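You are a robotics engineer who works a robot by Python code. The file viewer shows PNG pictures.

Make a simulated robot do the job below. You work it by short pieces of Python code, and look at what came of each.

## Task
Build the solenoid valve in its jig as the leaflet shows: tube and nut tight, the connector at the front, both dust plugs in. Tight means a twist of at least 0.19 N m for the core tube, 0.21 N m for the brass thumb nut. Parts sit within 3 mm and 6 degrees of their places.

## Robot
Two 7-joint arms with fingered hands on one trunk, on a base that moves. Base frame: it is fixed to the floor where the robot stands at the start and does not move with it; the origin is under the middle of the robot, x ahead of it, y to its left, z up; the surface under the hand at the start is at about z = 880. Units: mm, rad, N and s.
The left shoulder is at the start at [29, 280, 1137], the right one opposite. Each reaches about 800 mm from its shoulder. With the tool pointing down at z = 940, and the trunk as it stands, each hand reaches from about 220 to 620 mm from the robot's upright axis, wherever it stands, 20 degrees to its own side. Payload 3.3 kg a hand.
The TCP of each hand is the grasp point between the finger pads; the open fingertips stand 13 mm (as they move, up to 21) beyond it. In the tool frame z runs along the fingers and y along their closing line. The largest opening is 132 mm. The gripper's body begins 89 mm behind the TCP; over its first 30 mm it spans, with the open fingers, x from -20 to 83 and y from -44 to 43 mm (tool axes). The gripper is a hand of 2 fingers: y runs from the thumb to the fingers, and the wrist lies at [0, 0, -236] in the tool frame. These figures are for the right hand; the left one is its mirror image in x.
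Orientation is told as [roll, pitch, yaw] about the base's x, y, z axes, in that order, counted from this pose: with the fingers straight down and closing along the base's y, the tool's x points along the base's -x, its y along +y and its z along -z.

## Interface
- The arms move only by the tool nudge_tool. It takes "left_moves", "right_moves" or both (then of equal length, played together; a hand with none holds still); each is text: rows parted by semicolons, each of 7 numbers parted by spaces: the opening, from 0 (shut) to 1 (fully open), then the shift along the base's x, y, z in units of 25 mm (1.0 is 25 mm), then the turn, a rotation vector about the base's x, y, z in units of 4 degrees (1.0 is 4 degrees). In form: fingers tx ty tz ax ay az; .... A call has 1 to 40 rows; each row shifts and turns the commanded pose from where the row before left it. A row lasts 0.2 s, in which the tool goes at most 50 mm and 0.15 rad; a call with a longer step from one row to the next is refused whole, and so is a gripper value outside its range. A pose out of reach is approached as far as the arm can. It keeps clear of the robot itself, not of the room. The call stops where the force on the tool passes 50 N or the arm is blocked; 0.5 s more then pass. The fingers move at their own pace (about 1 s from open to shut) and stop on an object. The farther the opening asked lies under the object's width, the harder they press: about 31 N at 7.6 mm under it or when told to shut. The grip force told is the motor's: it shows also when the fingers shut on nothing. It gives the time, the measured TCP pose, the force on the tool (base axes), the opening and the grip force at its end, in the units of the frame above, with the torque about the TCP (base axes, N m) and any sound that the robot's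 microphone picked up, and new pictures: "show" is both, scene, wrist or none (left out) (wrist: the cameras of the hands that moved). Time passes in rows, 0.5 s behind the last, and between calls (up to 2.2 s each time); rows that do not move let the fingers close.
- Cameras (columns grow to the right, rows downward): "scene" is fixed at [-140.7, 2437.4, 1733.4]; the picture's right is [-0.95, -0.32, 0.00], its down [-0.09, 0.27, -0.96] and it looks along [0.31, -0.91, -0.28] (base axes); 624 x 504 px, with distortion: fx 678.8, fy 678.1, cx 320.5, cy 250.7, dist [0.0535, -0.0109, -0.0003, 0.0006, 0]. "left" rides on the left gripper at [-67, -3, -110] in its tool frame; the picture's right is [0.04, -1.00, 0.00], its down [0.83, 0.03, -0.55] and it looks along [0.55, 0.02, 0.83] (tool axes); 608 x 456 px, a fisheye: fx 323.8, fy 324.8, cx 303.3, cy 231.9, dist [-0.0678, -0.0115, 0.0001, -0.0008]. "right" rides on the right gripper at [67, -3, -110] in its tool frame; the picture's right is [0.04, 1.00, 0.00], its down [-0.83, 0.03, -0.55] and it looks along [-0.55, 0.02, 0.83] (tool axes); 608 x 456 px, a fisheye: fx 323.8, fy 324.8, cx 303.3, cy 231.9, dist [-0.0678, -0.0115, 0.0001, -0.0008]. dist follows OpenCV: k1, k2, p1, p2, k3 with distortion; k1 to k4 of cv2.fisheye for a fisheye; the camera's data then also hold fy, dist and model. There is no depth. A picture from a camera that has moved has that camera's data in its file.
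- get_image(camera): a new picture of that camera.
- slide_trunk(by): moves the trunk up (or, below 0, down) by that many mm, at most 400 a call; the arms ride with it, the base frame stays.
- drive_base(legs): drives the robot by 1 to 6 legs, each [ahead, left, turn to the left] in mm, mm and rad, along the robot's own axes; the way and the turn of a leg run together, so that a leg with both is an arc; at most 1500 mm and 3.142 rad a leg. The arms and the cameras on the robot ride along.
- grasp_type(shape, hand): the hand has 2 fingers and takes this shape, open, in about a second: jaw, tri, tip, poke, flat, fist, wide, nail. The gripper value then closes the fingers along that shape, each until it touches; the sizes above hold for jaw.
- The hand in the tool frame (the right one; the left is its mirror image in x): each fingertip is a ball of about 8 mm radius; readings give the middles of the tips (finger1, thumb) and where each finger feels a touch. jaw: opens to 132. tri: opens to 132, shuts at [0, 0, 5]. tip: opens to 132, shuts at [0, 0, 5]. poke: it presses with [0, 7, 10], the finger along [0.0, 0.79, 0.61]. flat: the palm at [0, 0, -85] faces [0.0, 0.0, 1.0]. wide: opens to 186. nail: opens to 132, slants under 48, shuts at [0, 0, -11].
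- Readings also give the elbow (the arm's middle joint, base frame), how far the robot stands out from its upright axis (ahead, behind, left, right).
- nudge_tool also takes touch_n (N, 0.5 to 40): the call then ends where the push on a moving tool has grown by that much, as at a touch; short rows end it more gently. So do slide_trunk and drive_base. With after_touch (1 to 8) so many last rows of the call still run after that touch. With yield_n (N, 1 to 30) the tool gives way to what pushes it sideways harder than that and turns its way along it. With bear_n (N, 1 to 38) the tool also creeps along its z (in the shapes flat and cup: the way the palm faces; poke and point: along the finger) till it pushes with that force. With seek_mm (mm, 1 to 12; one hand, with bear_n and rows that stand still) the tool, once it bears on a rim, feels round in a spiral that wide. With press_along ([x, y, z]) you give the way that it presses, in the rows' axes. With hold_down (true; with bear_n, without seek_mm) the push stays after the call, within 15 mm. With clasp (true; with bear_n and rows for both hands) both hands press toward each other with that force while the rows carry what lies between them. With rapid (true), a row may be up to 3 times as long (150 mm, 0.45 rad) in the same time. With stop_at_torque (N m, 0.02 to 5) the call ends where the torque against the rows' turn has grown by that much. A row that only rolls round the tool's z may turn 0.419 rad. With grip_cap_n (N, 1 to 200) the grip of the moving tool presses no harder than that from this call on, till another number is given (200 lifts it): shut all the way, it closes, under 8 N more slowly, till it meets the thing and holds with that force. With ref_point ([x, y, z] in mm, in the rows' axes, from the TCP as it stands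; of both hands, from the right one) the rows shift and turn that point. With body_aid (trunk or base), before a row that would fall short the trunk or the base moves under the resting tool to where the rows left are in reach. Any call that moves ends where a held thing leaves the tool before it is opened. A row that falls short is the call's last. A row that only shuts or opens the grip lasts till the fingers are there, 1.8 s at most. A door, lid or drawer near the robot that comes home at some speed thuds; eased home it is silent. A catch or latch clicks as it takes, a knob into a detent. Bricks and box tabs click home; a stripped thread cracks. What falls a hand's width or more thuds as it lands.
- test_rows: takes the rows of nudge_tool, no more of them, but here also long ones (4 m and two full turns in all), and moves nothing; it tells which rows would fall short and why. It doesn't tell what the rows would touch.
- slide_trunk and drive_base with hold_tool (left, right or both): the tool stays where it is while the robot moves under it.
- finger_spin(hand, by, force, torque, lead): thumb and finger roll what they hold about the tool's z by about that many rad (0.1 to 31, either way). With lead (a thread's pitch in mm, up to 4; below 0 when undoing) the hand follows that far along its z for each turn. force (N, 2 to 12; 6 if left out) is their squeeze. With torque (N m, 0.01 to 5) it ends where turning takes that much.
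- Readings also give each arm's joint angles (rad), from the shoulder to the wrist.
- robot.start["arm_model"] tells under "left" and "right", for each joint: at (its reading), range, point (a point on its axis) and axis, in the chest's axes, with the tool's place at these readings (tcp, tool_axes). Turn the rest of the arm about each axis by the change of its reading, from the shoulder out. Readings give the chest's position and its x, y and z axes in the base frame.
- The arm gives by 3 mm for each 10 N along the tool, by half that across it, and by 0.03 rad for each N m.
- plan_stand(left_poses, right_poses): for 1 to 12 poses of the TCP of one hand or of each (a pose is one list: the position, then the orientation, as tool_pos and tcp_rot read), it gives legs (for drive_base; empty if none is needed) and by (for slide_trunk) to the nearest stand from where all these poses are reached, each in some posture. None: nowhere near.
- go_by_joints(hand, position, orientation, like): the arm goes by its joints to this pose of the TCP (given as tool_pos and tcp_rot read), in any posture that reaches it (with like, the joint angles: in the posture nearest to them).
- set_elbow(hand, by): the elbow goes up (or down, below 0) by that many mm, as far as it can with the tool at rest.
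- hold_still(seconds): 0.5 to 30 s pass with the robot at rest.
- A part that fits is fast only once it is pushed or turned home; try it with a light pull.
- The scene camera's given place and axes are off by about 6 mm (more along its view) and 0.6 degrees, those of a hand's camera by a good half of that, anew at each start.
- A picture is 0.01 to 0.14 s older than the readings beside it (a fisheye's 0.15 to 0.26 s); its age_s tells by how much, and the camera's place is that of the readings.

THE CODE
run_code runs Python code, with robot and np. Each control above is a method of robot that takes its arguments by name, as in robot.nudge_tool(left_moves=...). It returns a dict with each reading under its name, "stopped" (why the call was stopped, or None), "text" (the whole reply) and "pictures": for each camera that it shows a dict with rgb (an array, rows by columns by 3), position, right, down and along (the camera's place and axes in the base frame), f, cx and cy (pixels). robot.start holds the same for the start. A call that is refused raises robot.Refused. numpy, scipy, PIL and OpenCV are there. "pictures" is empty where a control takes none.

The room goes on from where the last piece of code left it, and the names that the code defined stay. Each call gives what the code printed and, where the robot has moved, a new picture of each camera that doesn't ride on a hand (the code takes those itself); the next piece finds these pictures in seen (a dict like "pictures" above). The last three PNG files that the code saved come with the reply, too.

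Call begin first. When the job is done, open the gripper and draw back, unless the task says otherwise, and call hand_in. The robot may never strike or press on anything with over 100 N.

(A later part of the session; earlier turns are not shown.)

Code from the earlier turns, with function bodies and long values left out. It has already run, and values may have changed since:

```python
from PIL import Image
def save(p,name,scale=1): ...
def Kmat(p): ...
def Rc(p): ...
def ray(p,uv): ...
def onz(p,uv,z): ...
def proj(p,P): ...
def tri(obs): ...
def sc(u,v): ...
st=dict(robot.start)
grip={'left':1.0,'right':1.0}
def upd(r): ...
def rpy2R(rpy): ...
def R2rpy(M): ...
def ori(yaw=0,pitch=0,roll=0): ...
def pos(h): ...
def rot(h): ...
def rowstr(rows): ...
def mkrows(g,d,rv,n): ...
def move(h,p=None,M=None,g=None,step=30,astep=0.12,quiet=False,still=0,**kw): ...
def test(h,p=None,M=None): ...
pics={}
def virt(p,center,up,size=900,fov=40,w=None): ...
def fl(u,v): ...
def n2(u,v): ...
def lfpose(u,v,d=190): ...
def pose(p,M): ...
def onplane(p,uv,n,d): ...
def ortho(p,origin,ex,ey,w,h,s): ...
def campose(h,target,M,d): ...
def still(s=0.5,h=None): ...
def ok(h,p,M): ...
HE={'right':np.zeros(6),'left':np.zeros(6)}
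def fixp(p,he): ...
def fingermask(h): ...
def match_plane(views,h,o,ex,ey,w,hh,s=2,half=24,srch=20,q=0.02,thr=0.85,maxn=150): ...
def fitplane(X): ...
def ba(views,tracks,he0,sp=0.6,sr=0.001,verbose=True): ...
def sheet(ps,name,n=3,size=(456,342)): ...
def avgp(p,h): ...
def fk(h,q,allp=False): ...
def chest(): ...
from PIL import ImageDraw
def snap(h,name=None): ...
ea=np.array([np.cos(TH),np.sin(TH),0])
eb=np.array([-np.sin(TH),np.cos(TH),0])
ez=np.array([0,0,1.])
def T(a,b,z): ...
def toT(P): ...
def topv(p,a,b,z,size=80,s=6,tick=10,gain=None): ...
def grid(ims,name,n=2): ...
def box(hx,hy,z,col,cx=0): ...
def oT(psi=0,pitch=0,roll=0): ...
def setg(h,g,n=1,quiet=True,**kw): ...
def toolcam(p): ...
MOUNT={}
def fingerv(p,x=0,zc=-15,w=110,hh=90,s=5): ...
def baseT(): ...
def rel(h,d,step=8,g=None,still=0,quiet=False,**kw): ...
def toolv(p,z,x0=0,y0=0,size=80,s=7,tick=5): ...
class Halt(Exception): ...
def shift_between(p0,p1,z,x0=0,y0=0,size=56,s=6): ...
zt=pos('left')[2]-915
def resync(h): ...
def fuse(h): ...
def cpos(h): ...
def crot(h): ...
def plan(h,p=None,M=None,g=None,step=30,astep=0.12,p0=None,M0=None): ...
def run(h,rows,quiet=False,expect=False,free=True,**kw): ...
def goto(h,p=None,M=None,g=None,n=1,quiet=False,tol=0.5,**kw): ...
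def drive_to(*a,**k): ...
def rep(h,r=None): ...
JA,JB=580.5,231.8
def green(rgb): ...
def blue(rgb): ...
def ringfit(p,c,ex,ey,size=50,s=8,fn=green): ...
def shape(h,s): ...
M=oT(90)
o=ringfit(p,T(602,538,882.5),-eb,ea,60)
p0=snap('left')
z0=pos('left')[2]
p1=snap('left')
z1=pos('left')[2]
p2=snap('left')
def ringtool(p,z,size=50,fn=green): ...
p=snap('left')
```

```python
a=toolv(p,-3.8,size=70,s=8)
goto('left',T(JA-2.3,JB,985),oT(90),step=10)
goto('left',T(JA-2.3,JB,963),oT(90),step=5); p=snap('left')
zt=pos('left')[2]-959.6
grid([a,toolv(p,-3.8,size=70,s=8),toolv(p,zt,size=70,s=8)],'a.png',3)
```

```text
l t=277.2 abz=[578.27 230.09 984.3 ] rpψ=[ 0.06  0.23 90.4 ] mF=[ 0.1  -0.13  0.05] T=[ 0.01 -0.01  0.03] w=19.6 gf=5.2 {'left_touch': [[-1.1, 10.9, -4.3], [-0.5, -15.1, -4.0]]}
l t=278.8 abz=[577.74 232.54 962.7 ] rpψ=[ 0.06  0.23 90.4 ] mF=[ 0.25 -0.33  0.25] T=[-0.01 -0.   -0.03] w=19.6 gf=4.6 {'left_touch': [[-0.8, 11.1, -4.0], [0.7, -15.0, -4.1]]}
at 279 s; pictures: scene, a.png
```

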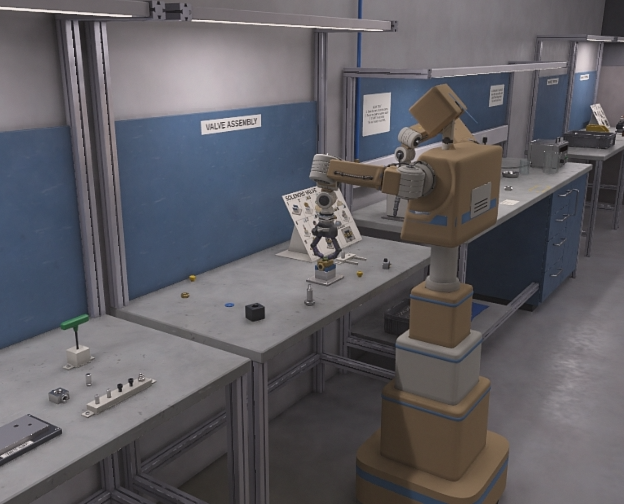

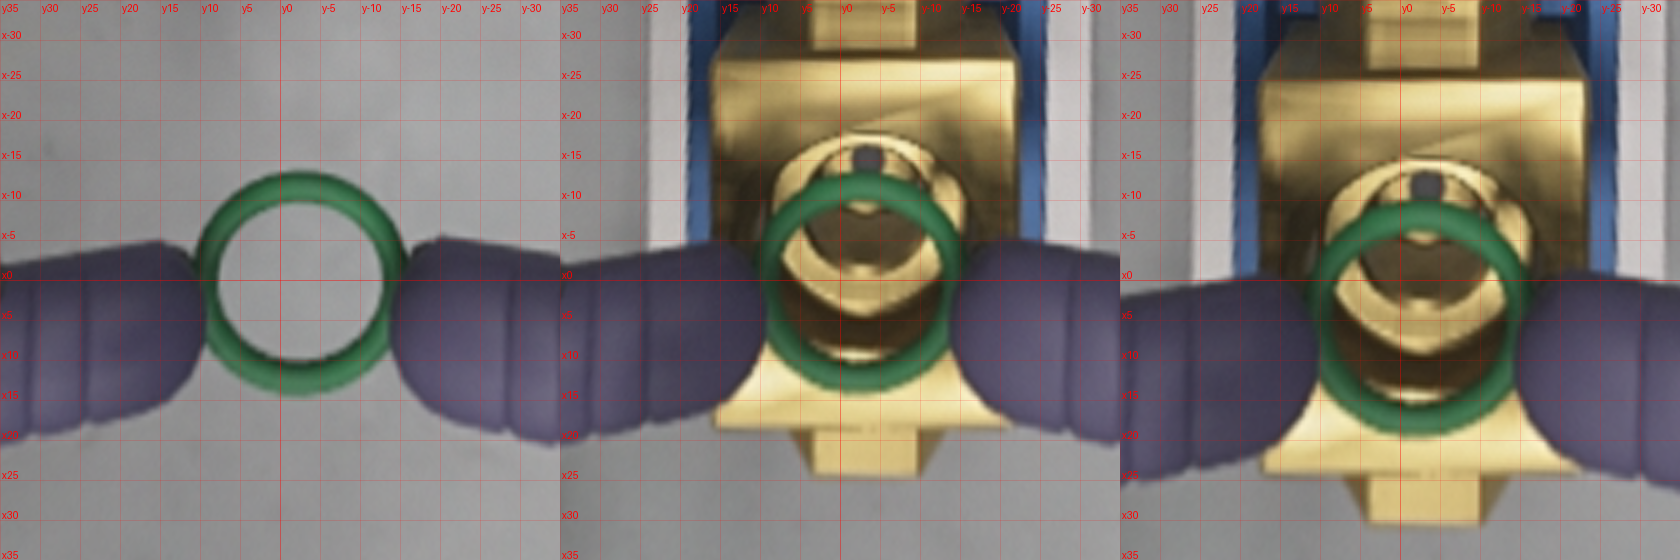

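```python
rel('left',[0.5,0.5,-3],step=1.5,still=2)
r=rel('left',[0,0,-7],step=0.7,touch_n=1.5,expect=True); still(0.5,'left')
p=snap('left'); zt=pos('left')[2]-959.6
grid([toolv(p,zt,size=60,s=12)],'a.png',1)
```

```text
l t=279.9 abz=[578.25 232.16 959.6 ] rpψ=[ 0.11  0.23 90.4 ] mF=[-0.57 -0.31  0.  ] T=[-0.    0.01 -0.02] w=19.6 gf=5.0 {'left_touch': [[-0.7, 10.4, -3.6], [0.6, -15.2, -3.5]]}
l t=281.6 abz=[578.18 232.03 956.6 ] rpψ=[ 0.06  0.23 90.4 ] F=[-0.3  0.8  2.3] T=[ 0.04  0.   -0.01] w=19.6 gf=4.9 STOP: stopped in row 6 (left hand): the force on the tool changed by as much as was asked; the commanded pose now lies on the row's line, as far along as the tool got {'left_touch': [[-1.0, 11.7, -5.0], [-0.1, -16.7, -3.1]]}
l t=282.1 abz=[578.18 232.03 956.6 ] rpψ=[ 0.06  0.23 90.4 ] mF=[-1.07  0.52  2.22] T=[-0.02 -0.05 -0.02] w=19.6 gf=5.3 {'left_touch': [[-1.4, 11.8, -4.3], [-0.3, -16.9, -2.8]]}
at 282 s; pictures: scene, a.png
```

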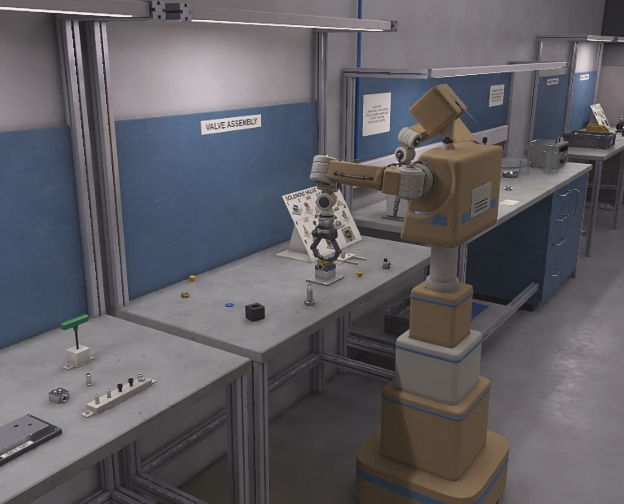

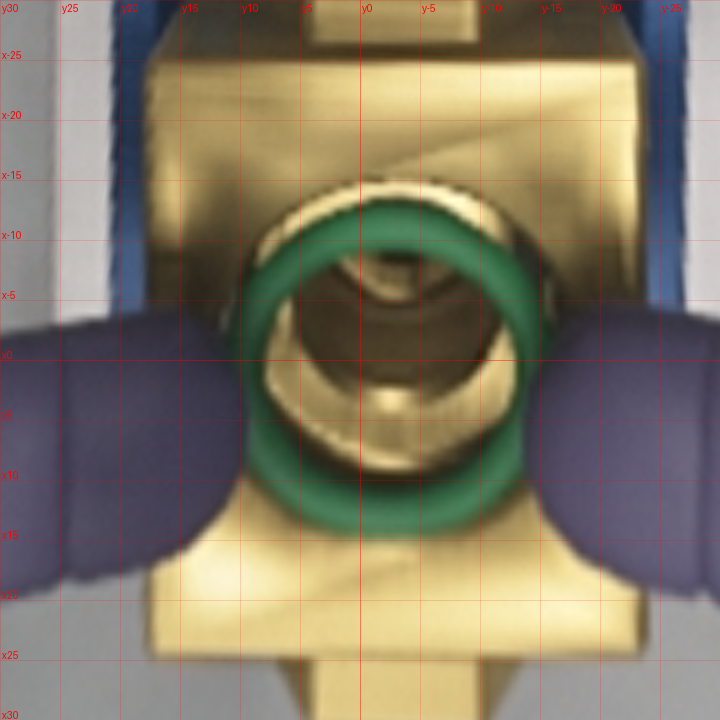

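```python
rel('left',[0.1,0.3,0.4],still=1,quiet=True)
run('left',[[g,0,0,0,0,0,0] for g in (0.17,0.2,0.23,0.27)])
p0=snap('left')
rel('left',[0,0,25],step=5,still=2); p1=snap('left')
grid([topv(p,JA,JB,952.5,60,10,5) for p in (p0,p1)],'a.png')
```

```text
l t=284.7 abz=[578.28 232.06 956.7 ] rpψ=[ 0.06  0.23 90.4 ] mF=[0.23 0.05 0.3 ] T=[ 0.03 -0.02 -0.01] w=33.5 gf=0.1
l t=286.2 abz=[578.18 232.45 981.4 ] rpψ=[ 0.06  0.23 90.4 ] mF=[-0.24  0.41 -0.12] T=[ 0.01  0.03 -0.03] w=34.0 gf=0.0
at 286 s; pictures: scene, a.png
```

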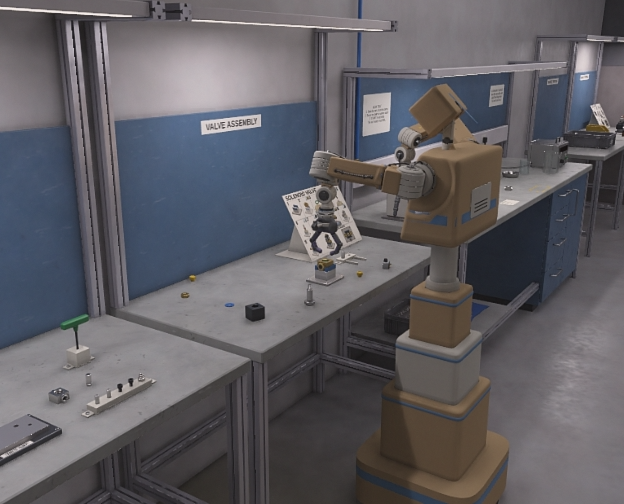

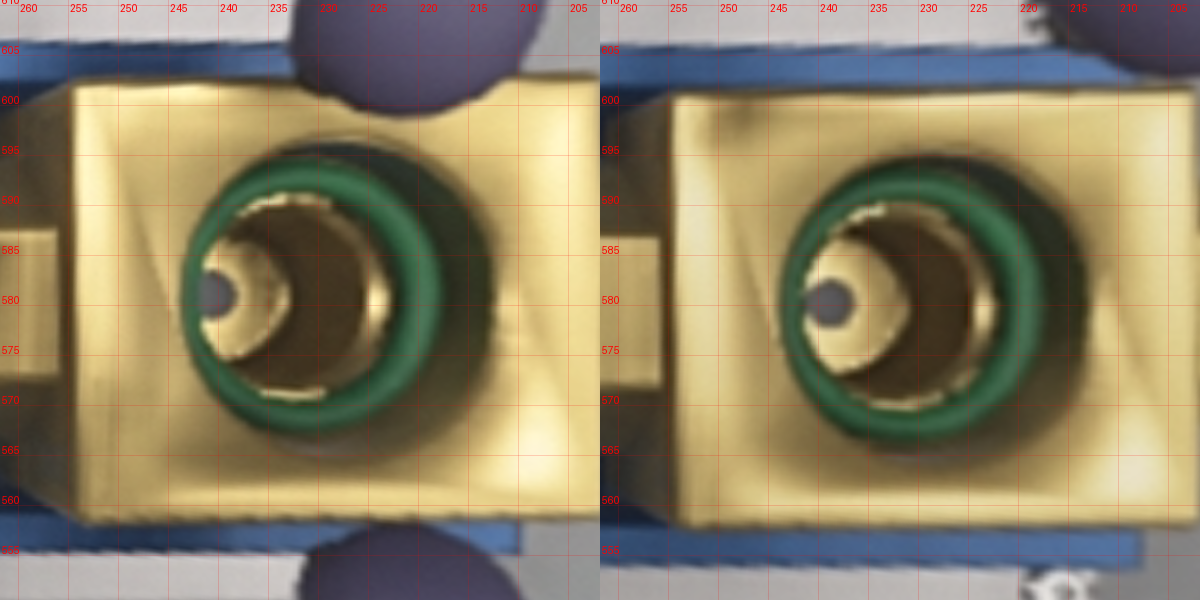

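```python
goto('left',T(520,330,1070),oT(90),n=0)
shape('left','jaw'); 
drive_to(185,370,0); rep('left'); rep('right')
sv=[]
for P,M in [(T(600,-10,1000),oT(0)),(T(630,-30,985),oT(0)),(T(630,-30,985),oT(90)),(T(620,-30,985),oT(-70))]:
    if not ok('right',P,M): continue
    goto('right',P,M,n=0,g=0.6); sv.append(snap('right'))
sheet(sv,'a.png',2,(608,456))
```

```text
l t=287.8 abz=[ 519.36  328.94 1069.3 ] rpψ=[-0.11 -0.06 89.94] mF=[-0.77  0.31  0.18] T=[ 0.01 -0.02  0.  ] w=34.0 gf=0.0
base [183.01 368.94  -0.64] None {}
l t=291.4 abz=[ 536.38  636.87 1070.4 ] rpψ=[-0.06 -0.06 89.71] F=[ 0.6 -0.   0.4] T=[0.01 0.   0.  ] w=131.8 gf=0.1
r t=291.4 abz=[ 504.44   70.43 1080.1 ] rpψ=[-0.11  0.34  0.51] F=[-0.4 -0.5 -0.1] T=[-0.01  0.03  0.03] w=131.9 gf=0.0
r t=293.9 abz=[600.7  -10.32 999.3 ] rpψ=[-0.06  0.06 -0.01] mF=[-0.02 -0.33 -0.01] T=[-0.01  0.02  0.01] w=79.8 gf=0.1
r t=294.9 abz=[630.27 -30.2  984.1 ] rpψ=[ 0.06  0.17 -0.01] mF=[ 0.51 -0.2  -0.02] T=[-0.    0.04  0.02] w=79.8 gf=0.1
r t=298.1 abz=[629.34 -29.41 986.2 ] rpψ=[ 0.06 -0.29 90.29] mF=[ 0.45  0.07 -0.02] T=[0.01 0.01 0.05] w=79.8 gf=0.1
r t=303.6 abz=[619.21 -30.6  985.8 ] rpψ=[  0.23  -0.17 -70.31] mF=[ 0.02 -0.08 -0.59] T=[-0.02  0.04  0.01] w=79.8 gf=0.0
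at 304 s; pictures: scene, a.png
```

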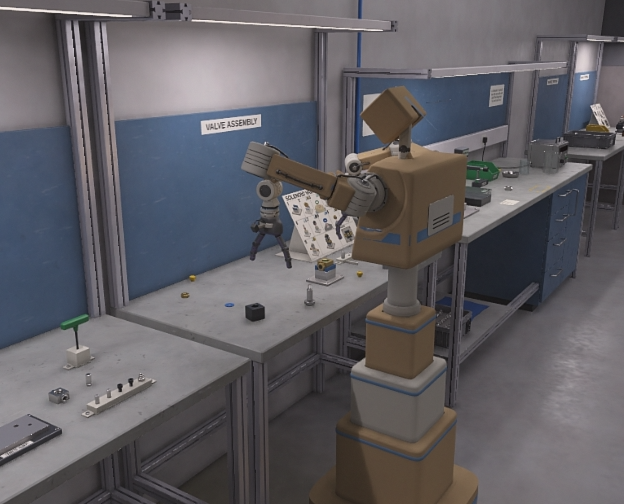

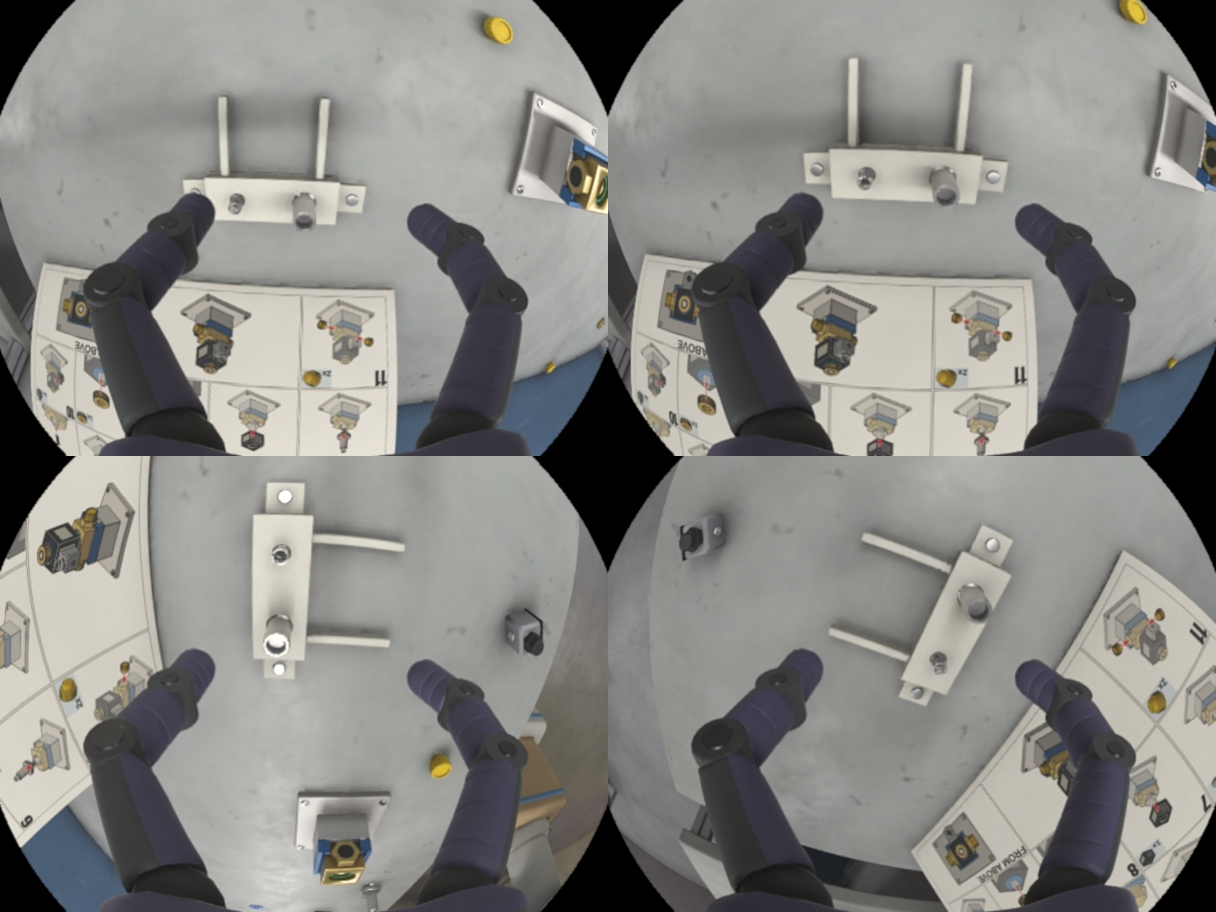

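```python
svh=sv
grid([topv(p,642,-12,923,40,10,5) for p in sv]+[topv(p,641,-60,910,40,10,5) for p in sv],'a.png',4)
def sidev(p,a,b,zc,w=40,hh=60,s=10,tick=5):
    "vertical plane through (a,b) facing the camera; horizontal coordinate = offset to the right"
    c=T(a,b,zc); n=np.array(p['position'])-c; n[2]=0; n/=np.linalg.norm(n); ex=np.cross(ez,n)
    im=Image.fromarray(ortho(p,c,ex,ez,w,hh,s)); d=ImageDraw.Draw(im,'RGBA')
    for z in range(int(np.ceil((zc-hh/2)/tick))*tick,int(zc+hh/2)+1,tick):
        y=hh*s/2-(z-zc)*s; d.line([(0,y),(w*s,y)],fill=(255,0,0,45)); d.text((2,y-11),str(z),fill='red')
    for v in range(-100,100,tick):
        x=w*s/2+v*s; d.line([(x,0),(x,hh*s)],fill=(255,0,0,110 if v==0 else 40)); d.text((x+2,2),str(v),fill='red')
    d.text((30,hh*s-14),'right=(%.2f,%.2f)'%tuple(toT(ex)[:2]),fill='yellow')
    return np.array(im)
grid([sidev(p,642,-12,905) for p in (sv[0],sv[2],pics['b8'])]+[sidev(p,641,-60,905) for p in (sv[0],sv[3],fixp(pics['lfB1'],HE['right']))],'b.png',3)
```

```text
at 304 s; pictures: a.png, b.png
```

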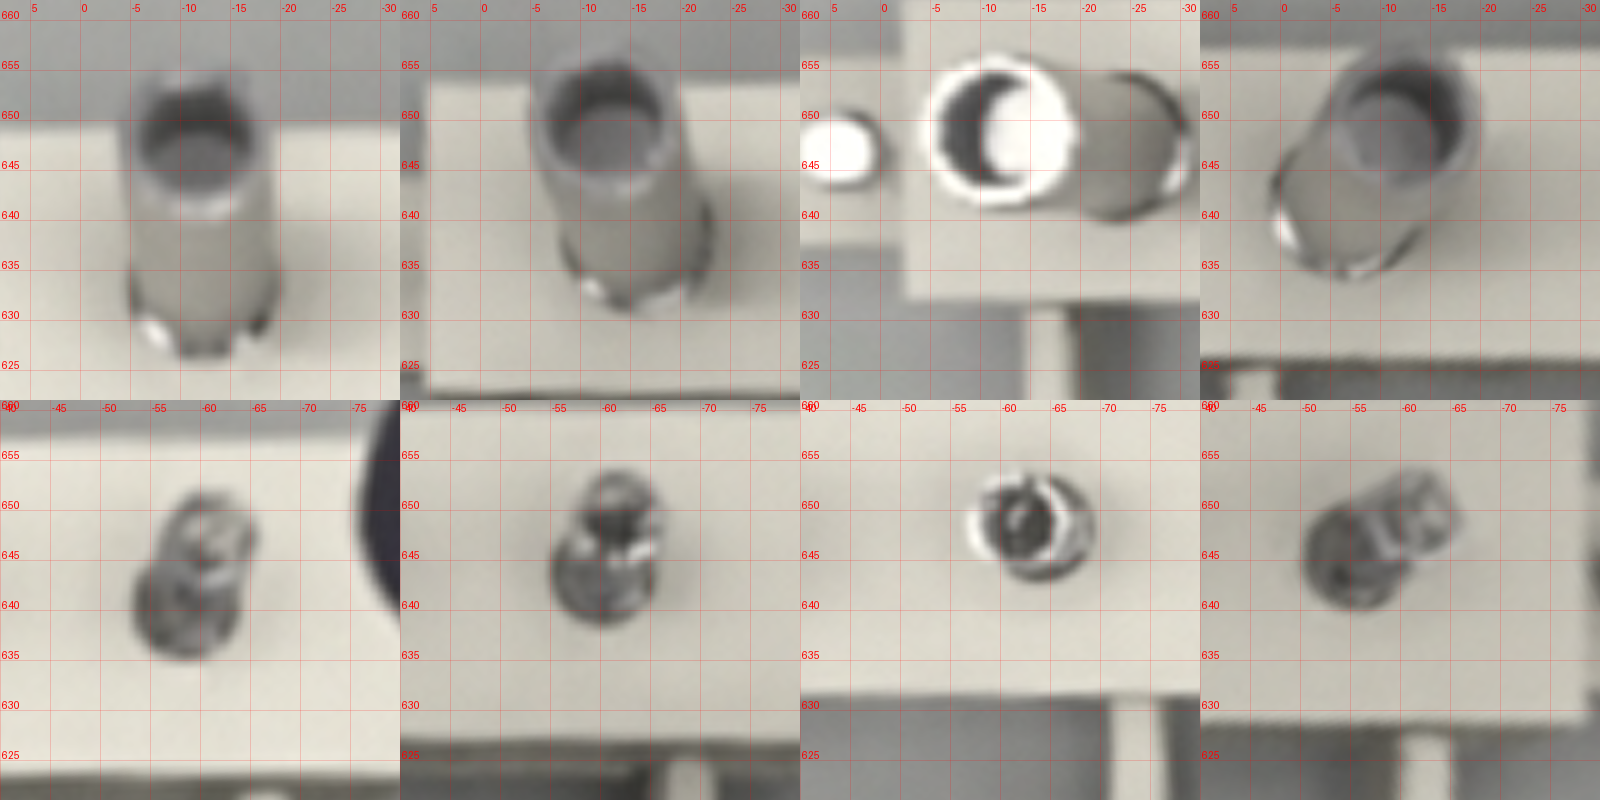

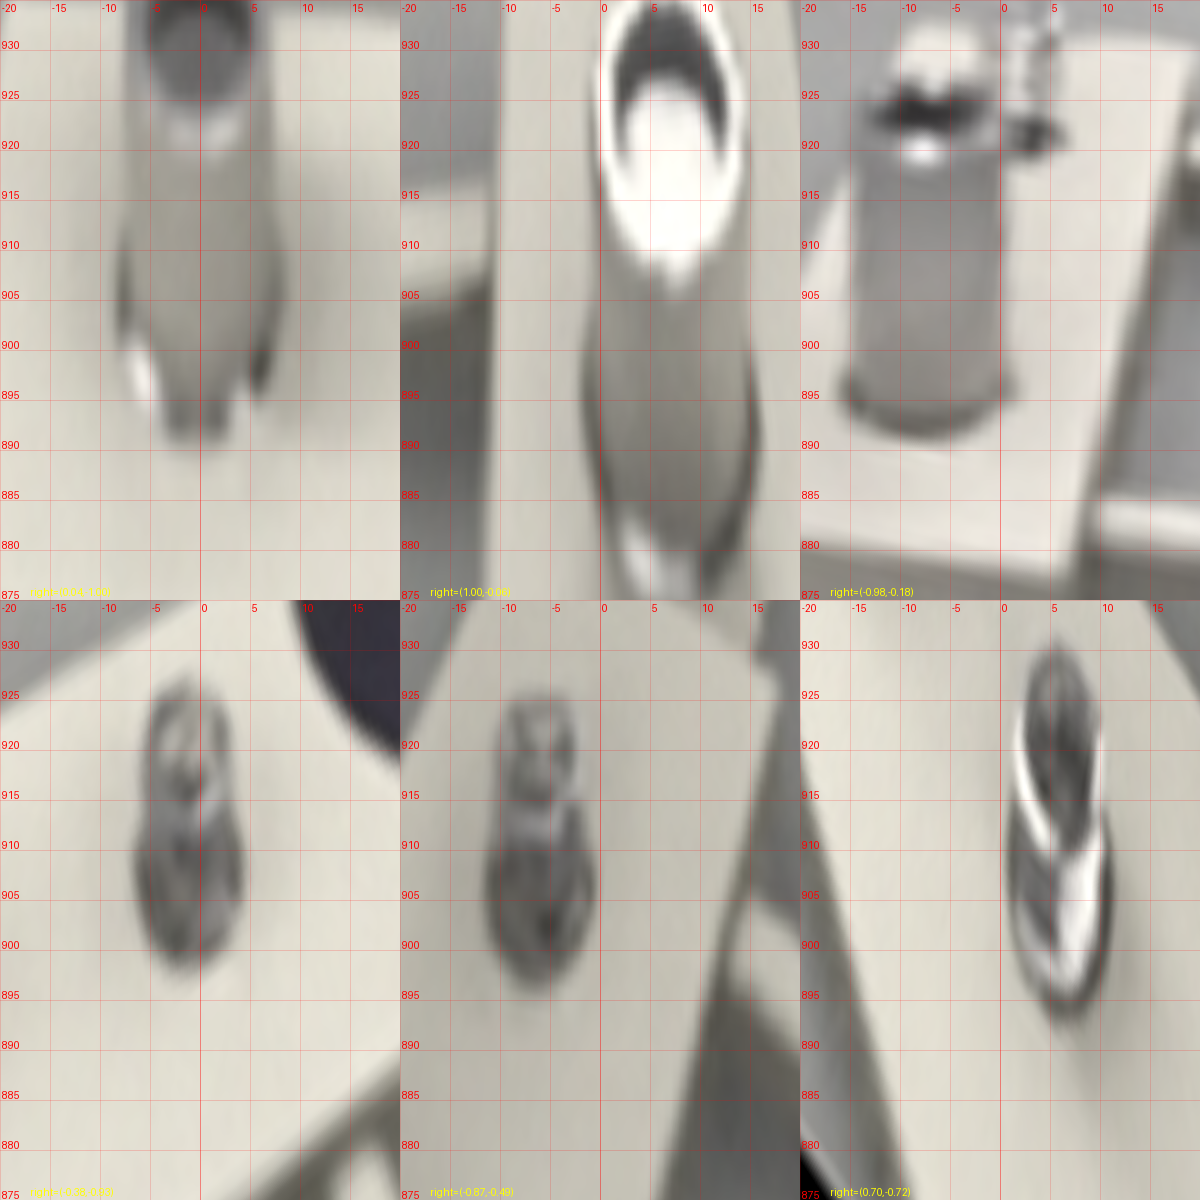

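```python
OBS=(T(580,345,985),oT(90,50))
if ok('left',*OBS): goto('left',*OBS,n=0)
pl=snap('left'); save(pl,'b.png',2)
goto('right',T(640,-12,975),oT(0),g=0.25,n=0)
goto('right',T(649.2,-12,945),oT(0),step=10)
p=snap('right'); a=toolv(p,pos('right')[2]-923,size=50,s=10)
print(st['right_fingertips'])
grid([a,topv(p,649,-12,923,50,10,5)],'a.png')
```

```text
l t=307.0 abz=[578.99 344.37 984.3 ] rpψ=[-0.17 49.9  89.94] mF=[-0.11  0.06  0.33] T=[ 0.    0.02 -0.01] w=131.8 gf=0.1
r t=309.7 abz=[641.06 -13.34 975.9 ] rpψ=[0.   0.23 0.22] mF=[ 0.17 -0.16 -0.37] T=[ 0.   -0.01 -0.01] w=32.8 gf=0.0
r t=311.1 abz=[647.99 -12.15 945.9 ] rpψ=[0.   0.23 0.1 ] mF=[-0.32  0.04 -0.13] T=[-0.04 -0.02  0.01] w=32.8 gf=0.0
[[0.1, 24.9, 4.6], [-0.4, -25.5, 4.5]]
at 311 s; pictures: scene, b.png, a.png
```

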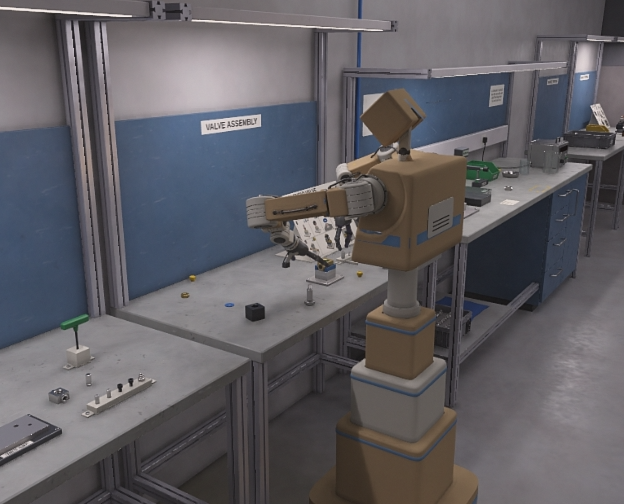

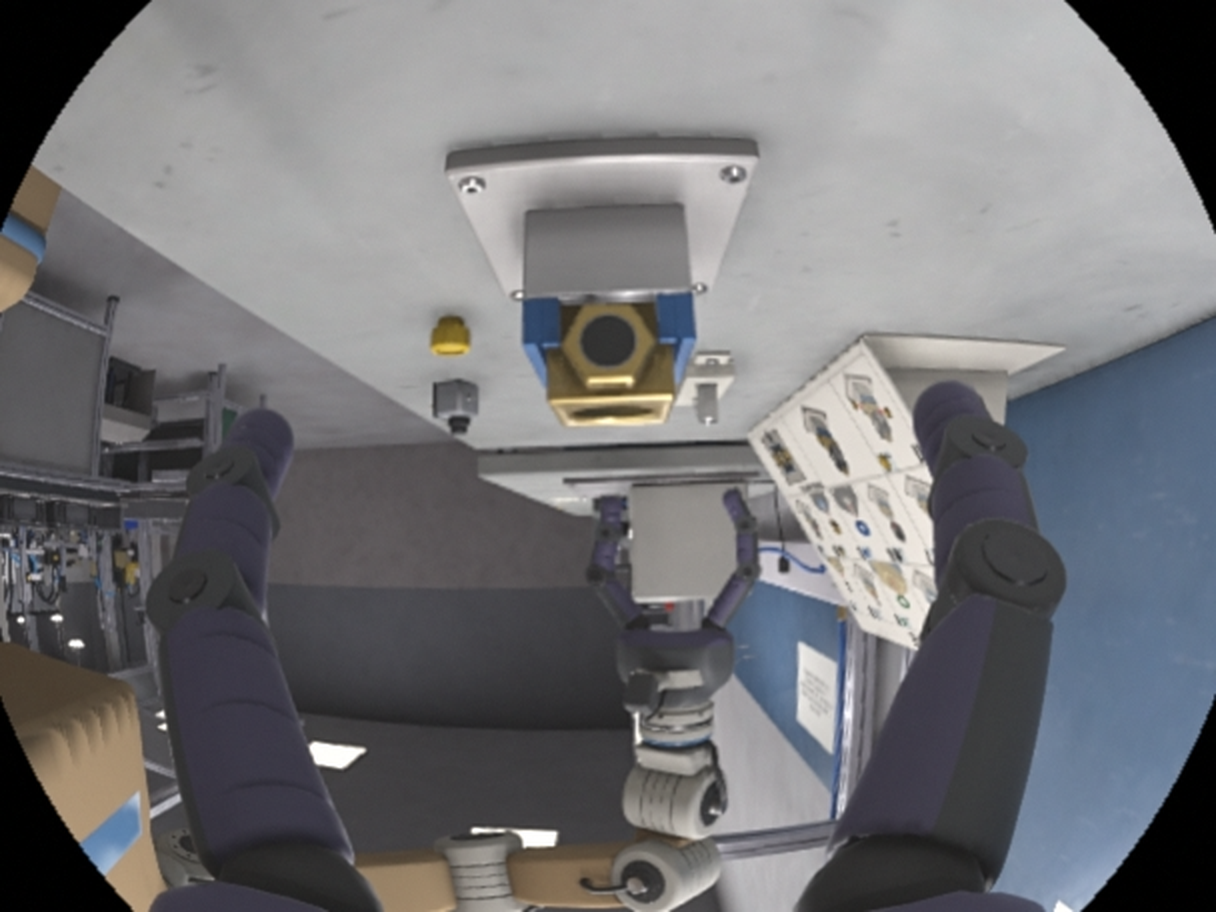

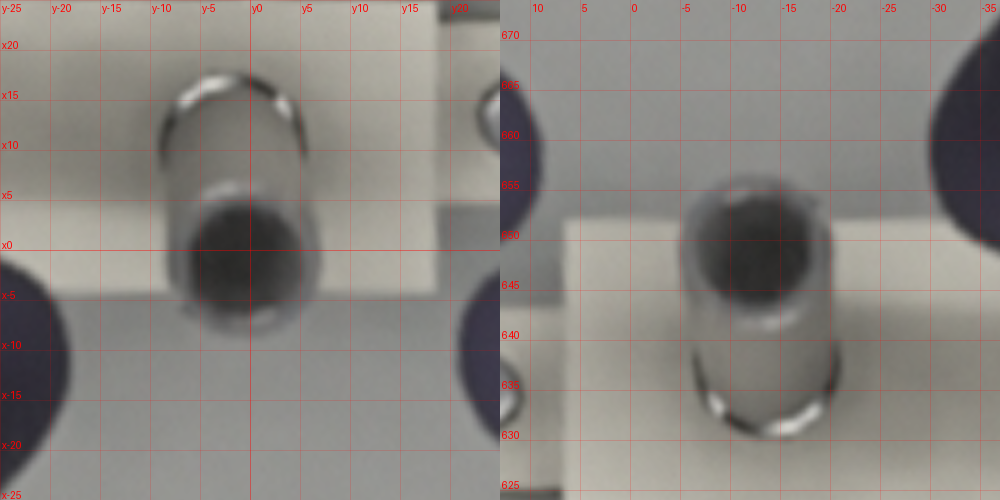

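```python
goto('right',T(649.0,-12.3,921.5),oT(0),step=5)
p=snap('right'); a=toolv(p,pos('right')[2]-923,size=60,s=10); b=toolv(p,5,size=60,s=10)
pl=snap('left')
grid([a,b,sidev(pl,649,-12,925,60,60,10)],'a.png',3)
```

```text
r t=312.6 abz=[649.07 -11.56 921.1 ] rpψ=[0.   0.34 0.1 ] mF=[ 0.14 -0.18  0.02] T=[ 0.01 -0.02  0.  ] w=32.8 gf=0.1
at 313 s; pictures: scene, a.png
```

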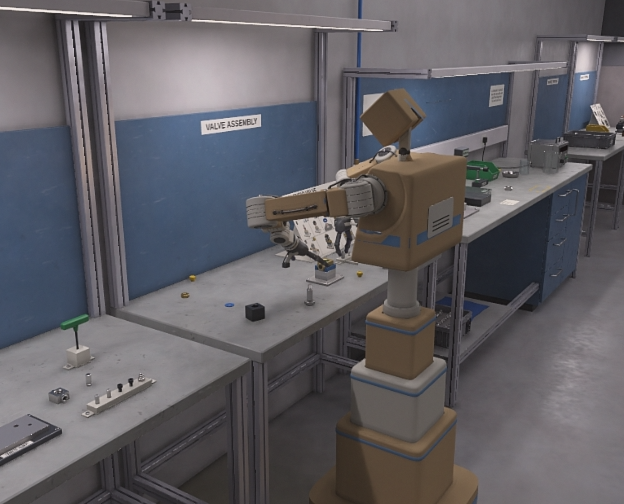

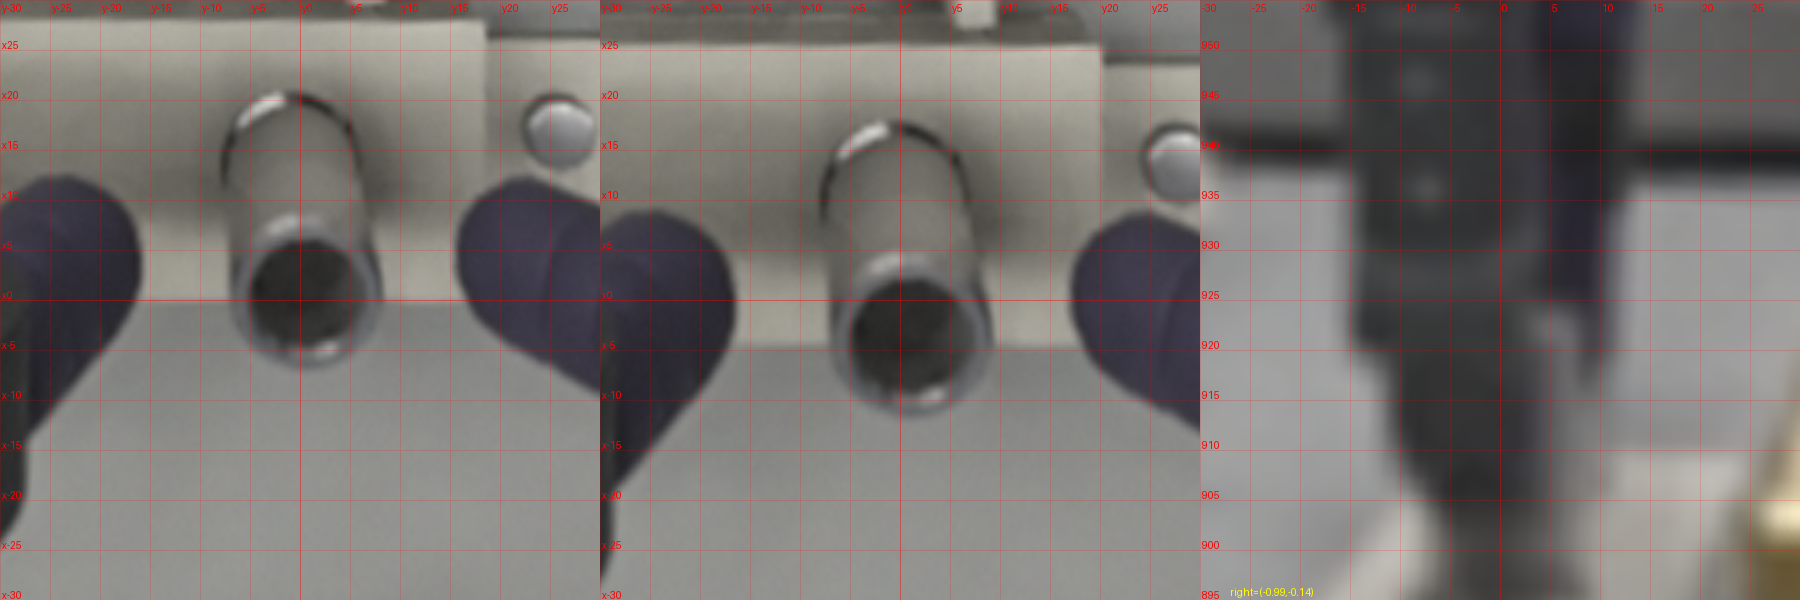

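```python
run('right',[[g,0,0,0,0,0,0] for g in (0.2,0.16,0.13,0.1,0.07,0.07,0.07)]); print(st['right_fingertips'])
p0=snap('right'); z0=pos('right')[2]
rel('right',[0,0,24],step=2,still=2,touch_n=5); p1=snap('right')
grid([toolv(p,z0-923,size=60,s=10) for p in (p0,p1)],'a.png')
```

```text
r t=314.6 abz=[649.   -11.68 921.1 ] rpψ=[0.   0.23 0.1 ] mF=[0.13 0.09 0.14] T=[-0.01  0.03  0.  ] w=18.1 gf=30.9 {'right_touch': [[0.3, 5.5, 1.9], [-0.1, -9.5, 2.7]]}
[[-0.3, 10.8, 1.9], [0.5, -13.5, 3.0]]
r t=317.6 abz=[650.83 -12.34 946.5 ] rpψ=[0.   0.23 0.1 ] mF=[ 0.37 -0.11 -0.52] T=[ 0.02 -0.03  0.03] w=18.1 gf=30.9 {'right_touch': [[0.5, 5.2, 2.4], [0.2, -8.9, 3.2]]}
at 318 s; pictures: scene, a.png
```

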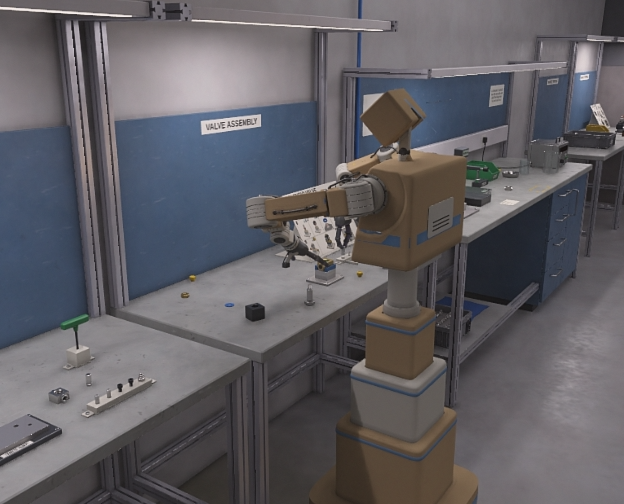

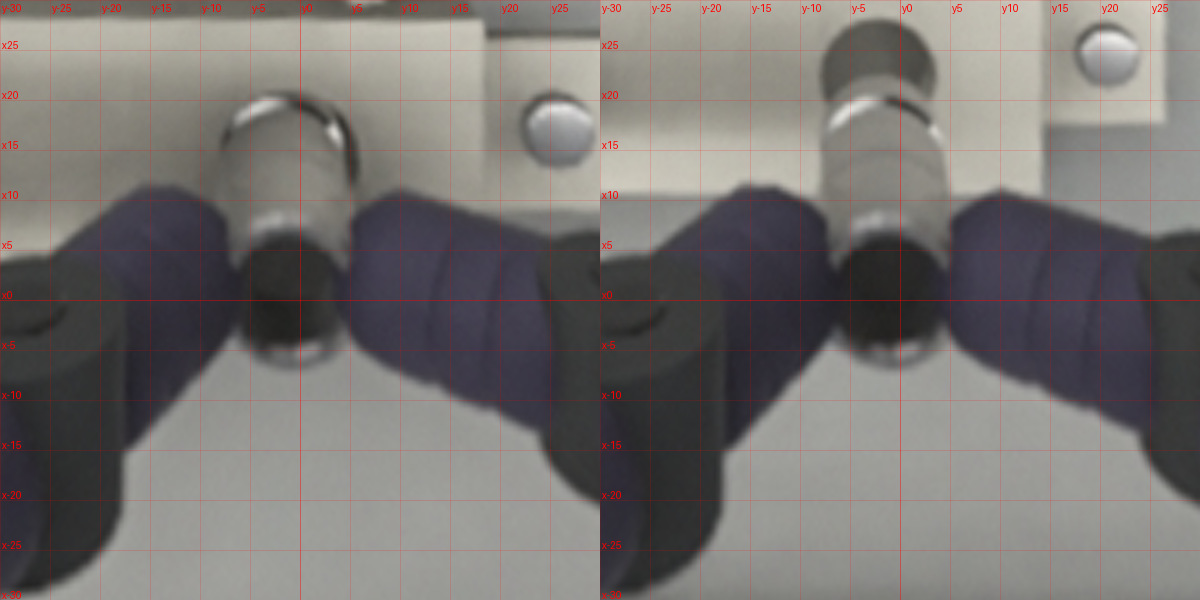

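```python
move('right',T(640,0,1020),oT(0),step=10,quiet=True)
goto('right',T(JA+0.5,JB+1.2,1012),oT(0),step=12)
p=snap('right'); pl=snap('left')
grid([sidev(pl,JA,JB,985,70,70,10),toolv(p,-2,size=70,s=10)],'a.png')
```

```text
r t=325.0 abz=[ 580.64  230.92 1012.1 ] rpψ=[ 0.34 -0.23  0.05] mF=[ 0.06  0.08 -0.4 ] T=[-0.01  0.01  0.03] w=18.0 gf=30.6 {'right_touch': [[0.1, 6.0, 1.8], [-0.4, -8.7, 2.7]]}
at 325 s; pictures: scene, a.png
```

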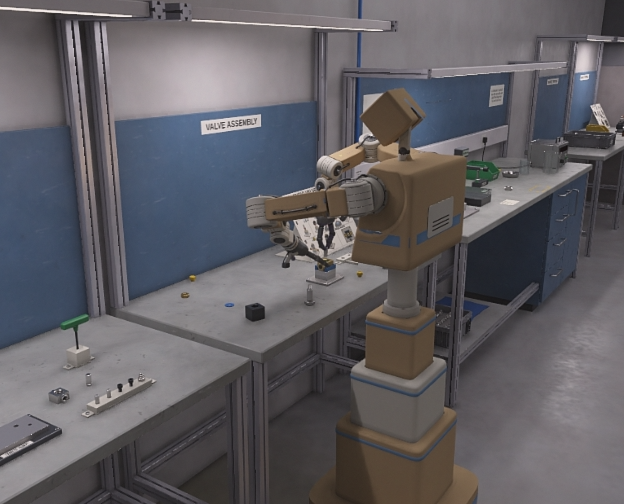

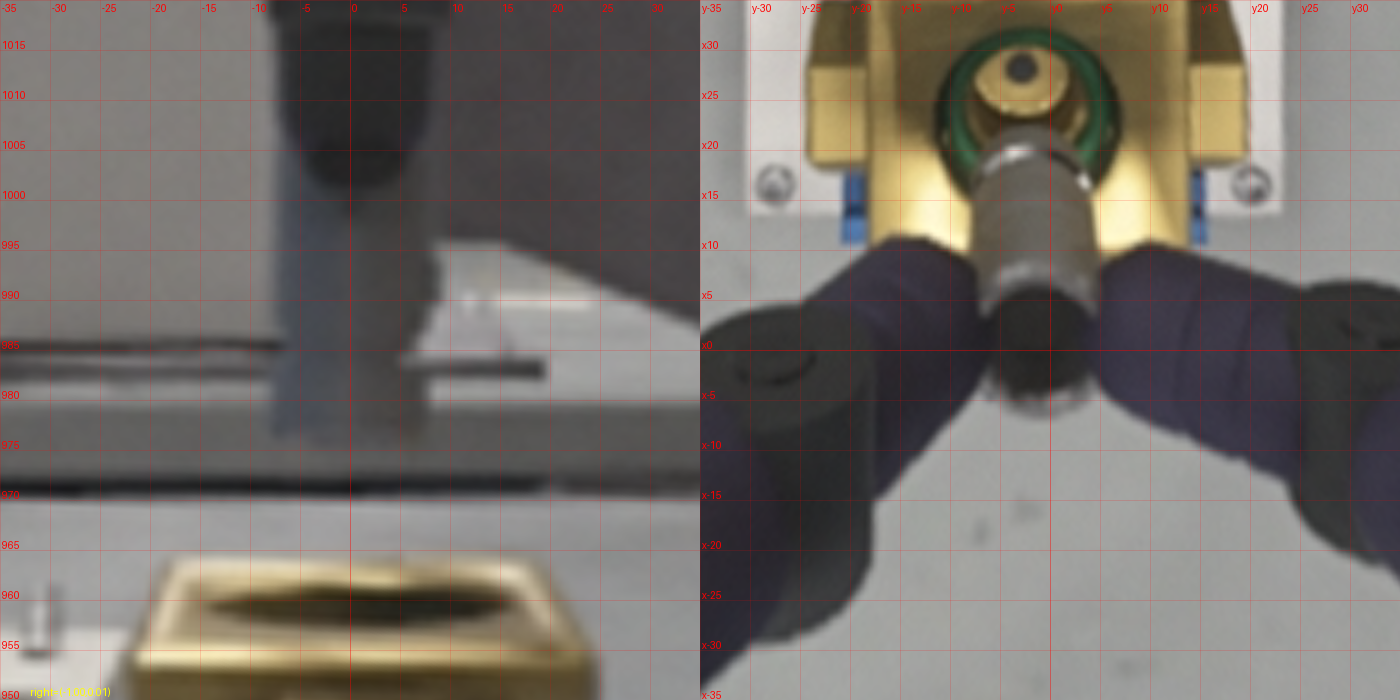

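```python
rel('right',[-0.8,0,-16],step=4,still=2)
p=snap('right'); pl=snap('left')
grid([sidev(pl,JA,JB,975,60,60,10),toolv(p,pos('right')[2]-959.6,x0=0,size=60,s=10),toolv(p,pos('right')[2]-951,x0=0,size=60,s=10)],'a.png',3)
```

```text
r t=326.5 abz=[580.38 230.75 996.5 ] rpψ=[ 0.34 -0.23  0.05] mF=[ 0.07  0.04 -0.59] T=[-0.02  0.03  0.02] w=18.0 gf=31.1 {'right_touch': [[-0.6, 6.0, 2.2], [0.0, -9.3, 2.0]]}
at 327 s; pictures: scene, a.png
```

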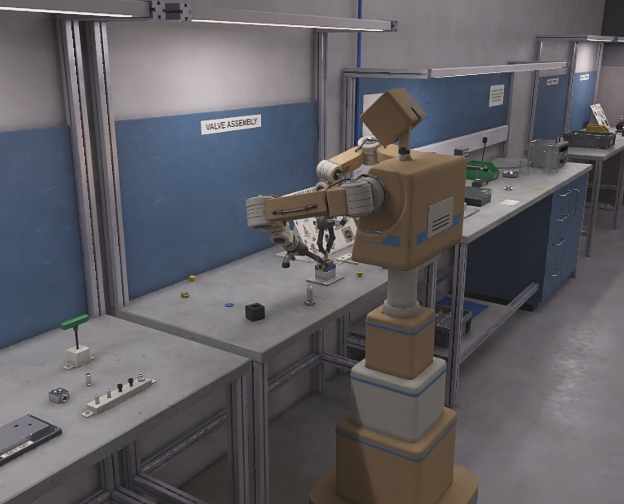

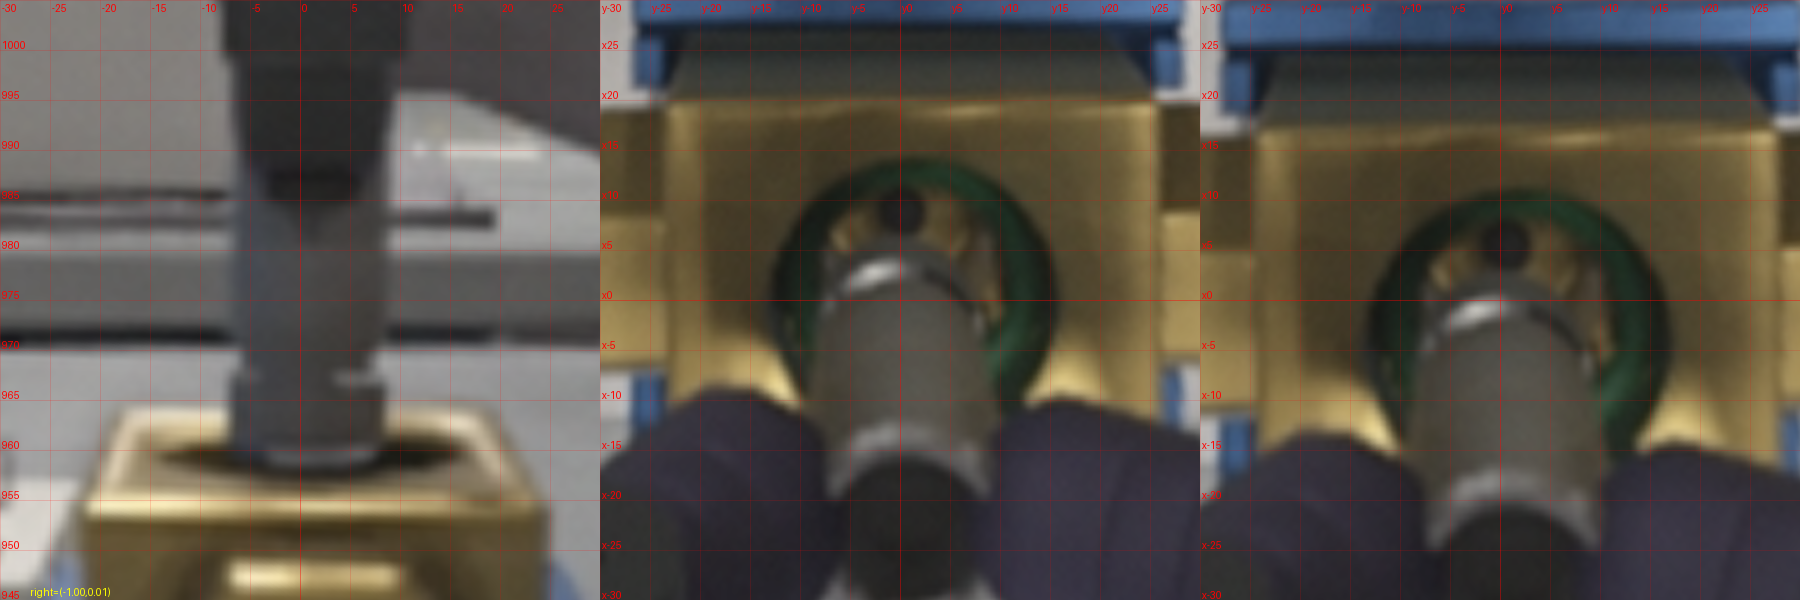

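```python
rel('right',[-0.2,1.0,-2],step=2,still=2)
r=rel('right',[0,0,-24],step=1.2,touch_n=2.0,expect=True); still(0.5,'right')
p=snap('right'); pl=snap('left')
grid([sidev(pl,JA,JB,975,60,60,10),toolv(p,pos('right')[2]-959.6,x0=0,size=60,s=10)],'a.png',2)
```

```text
r t=327.4 abz=[578.61 232.77 994.  ] rpψ=[ 0.34 -0.23  0.05] mF=[ 0.16 -0.32 -0.27] T=[-0.02 -0.01 -0.01] w=18.0 gf=30.9 {'right_touch': [[-0.1, 6.0, 2.4], [0.7, -8.6, 2.9]]}
r t=332.0 abz=[579.5  233.31 972.4 ] rpψ=[ 0.34 -0.23 -0.01] F=[ 1.4 -0.5  0. ] T=[-0.02  0.01  0.  ] w=18.0 gf=31.3 STOP: stopped in row 20 (right hand): the force on the tool changed by as much as was asked; the commanded pose now lies on the row's line, as far along as the tool got {'right_touch': [[-0.3, 5.8, 1.9], [0.3, -9.1, 2.3]]}
r t=332.5 abz=[579.5  233.31 972.4 ] rpψ=[ 0.34 -0.23 -0.01] mF=[ 0.15 -0.18 -0.25] T=[-0.03 -0.02  0.  ] w=18.0 gf=31.1 {'right_touch': [[0.5, 6.2, 2.4], [0.4, -9.2, 3.0]]}
at 332 s; pictures: scene, a.png
```

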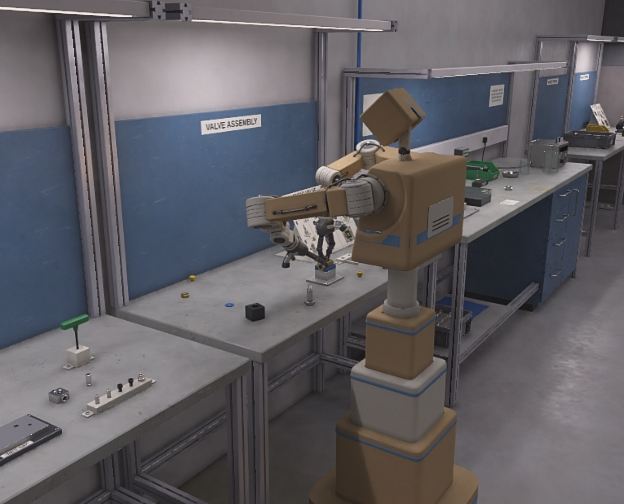

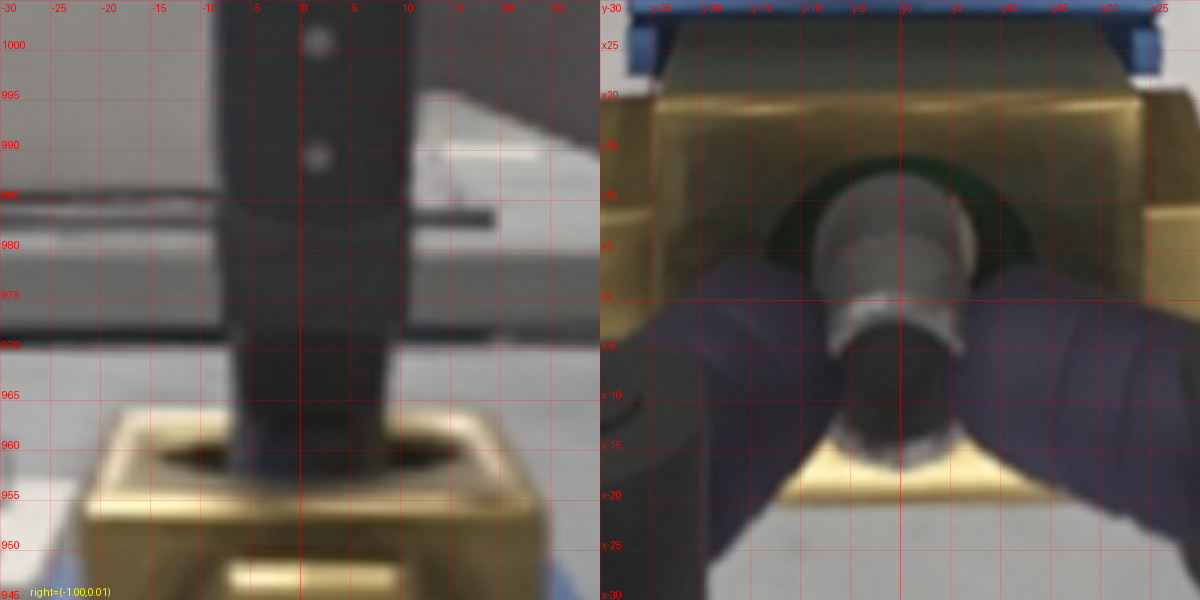

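```python
rel('right',[0,0,0.6],still=1,quiet=True)
run('right',[[g,0,0,0,0,0,0] for g in (0.1,0.13,0.16,0.19,0.23)])
rel('right',[0,0,30],step=5,still=2)
p=snap('right'); pl=snap('left','pl_in')
grid([sidev(pl,JA,JB,965,50,50,12),topv(p,JA,JB,974,50,12,5)],'a.png',2)
```

```text
r t=334.7 abz=[581.27 233.67 973.7 ] rpψ=[ 0.34 -0.23 -0.01] mF=[-0.17  0.11 -0.27] T=[ 0.02 -0.01 -0.03] w=30.5 gf=0.0
r t=336.4 abz=[ 580.58  232.76 1002.1 ] rpψ=[ 0.34 -0.23 -0.01] mF=[0.33 0.14 0.13] T=[-0.01 -0.01 -0.01] w=30.8 gf=0.0
at 336 s; pictures: scene, a.png
```

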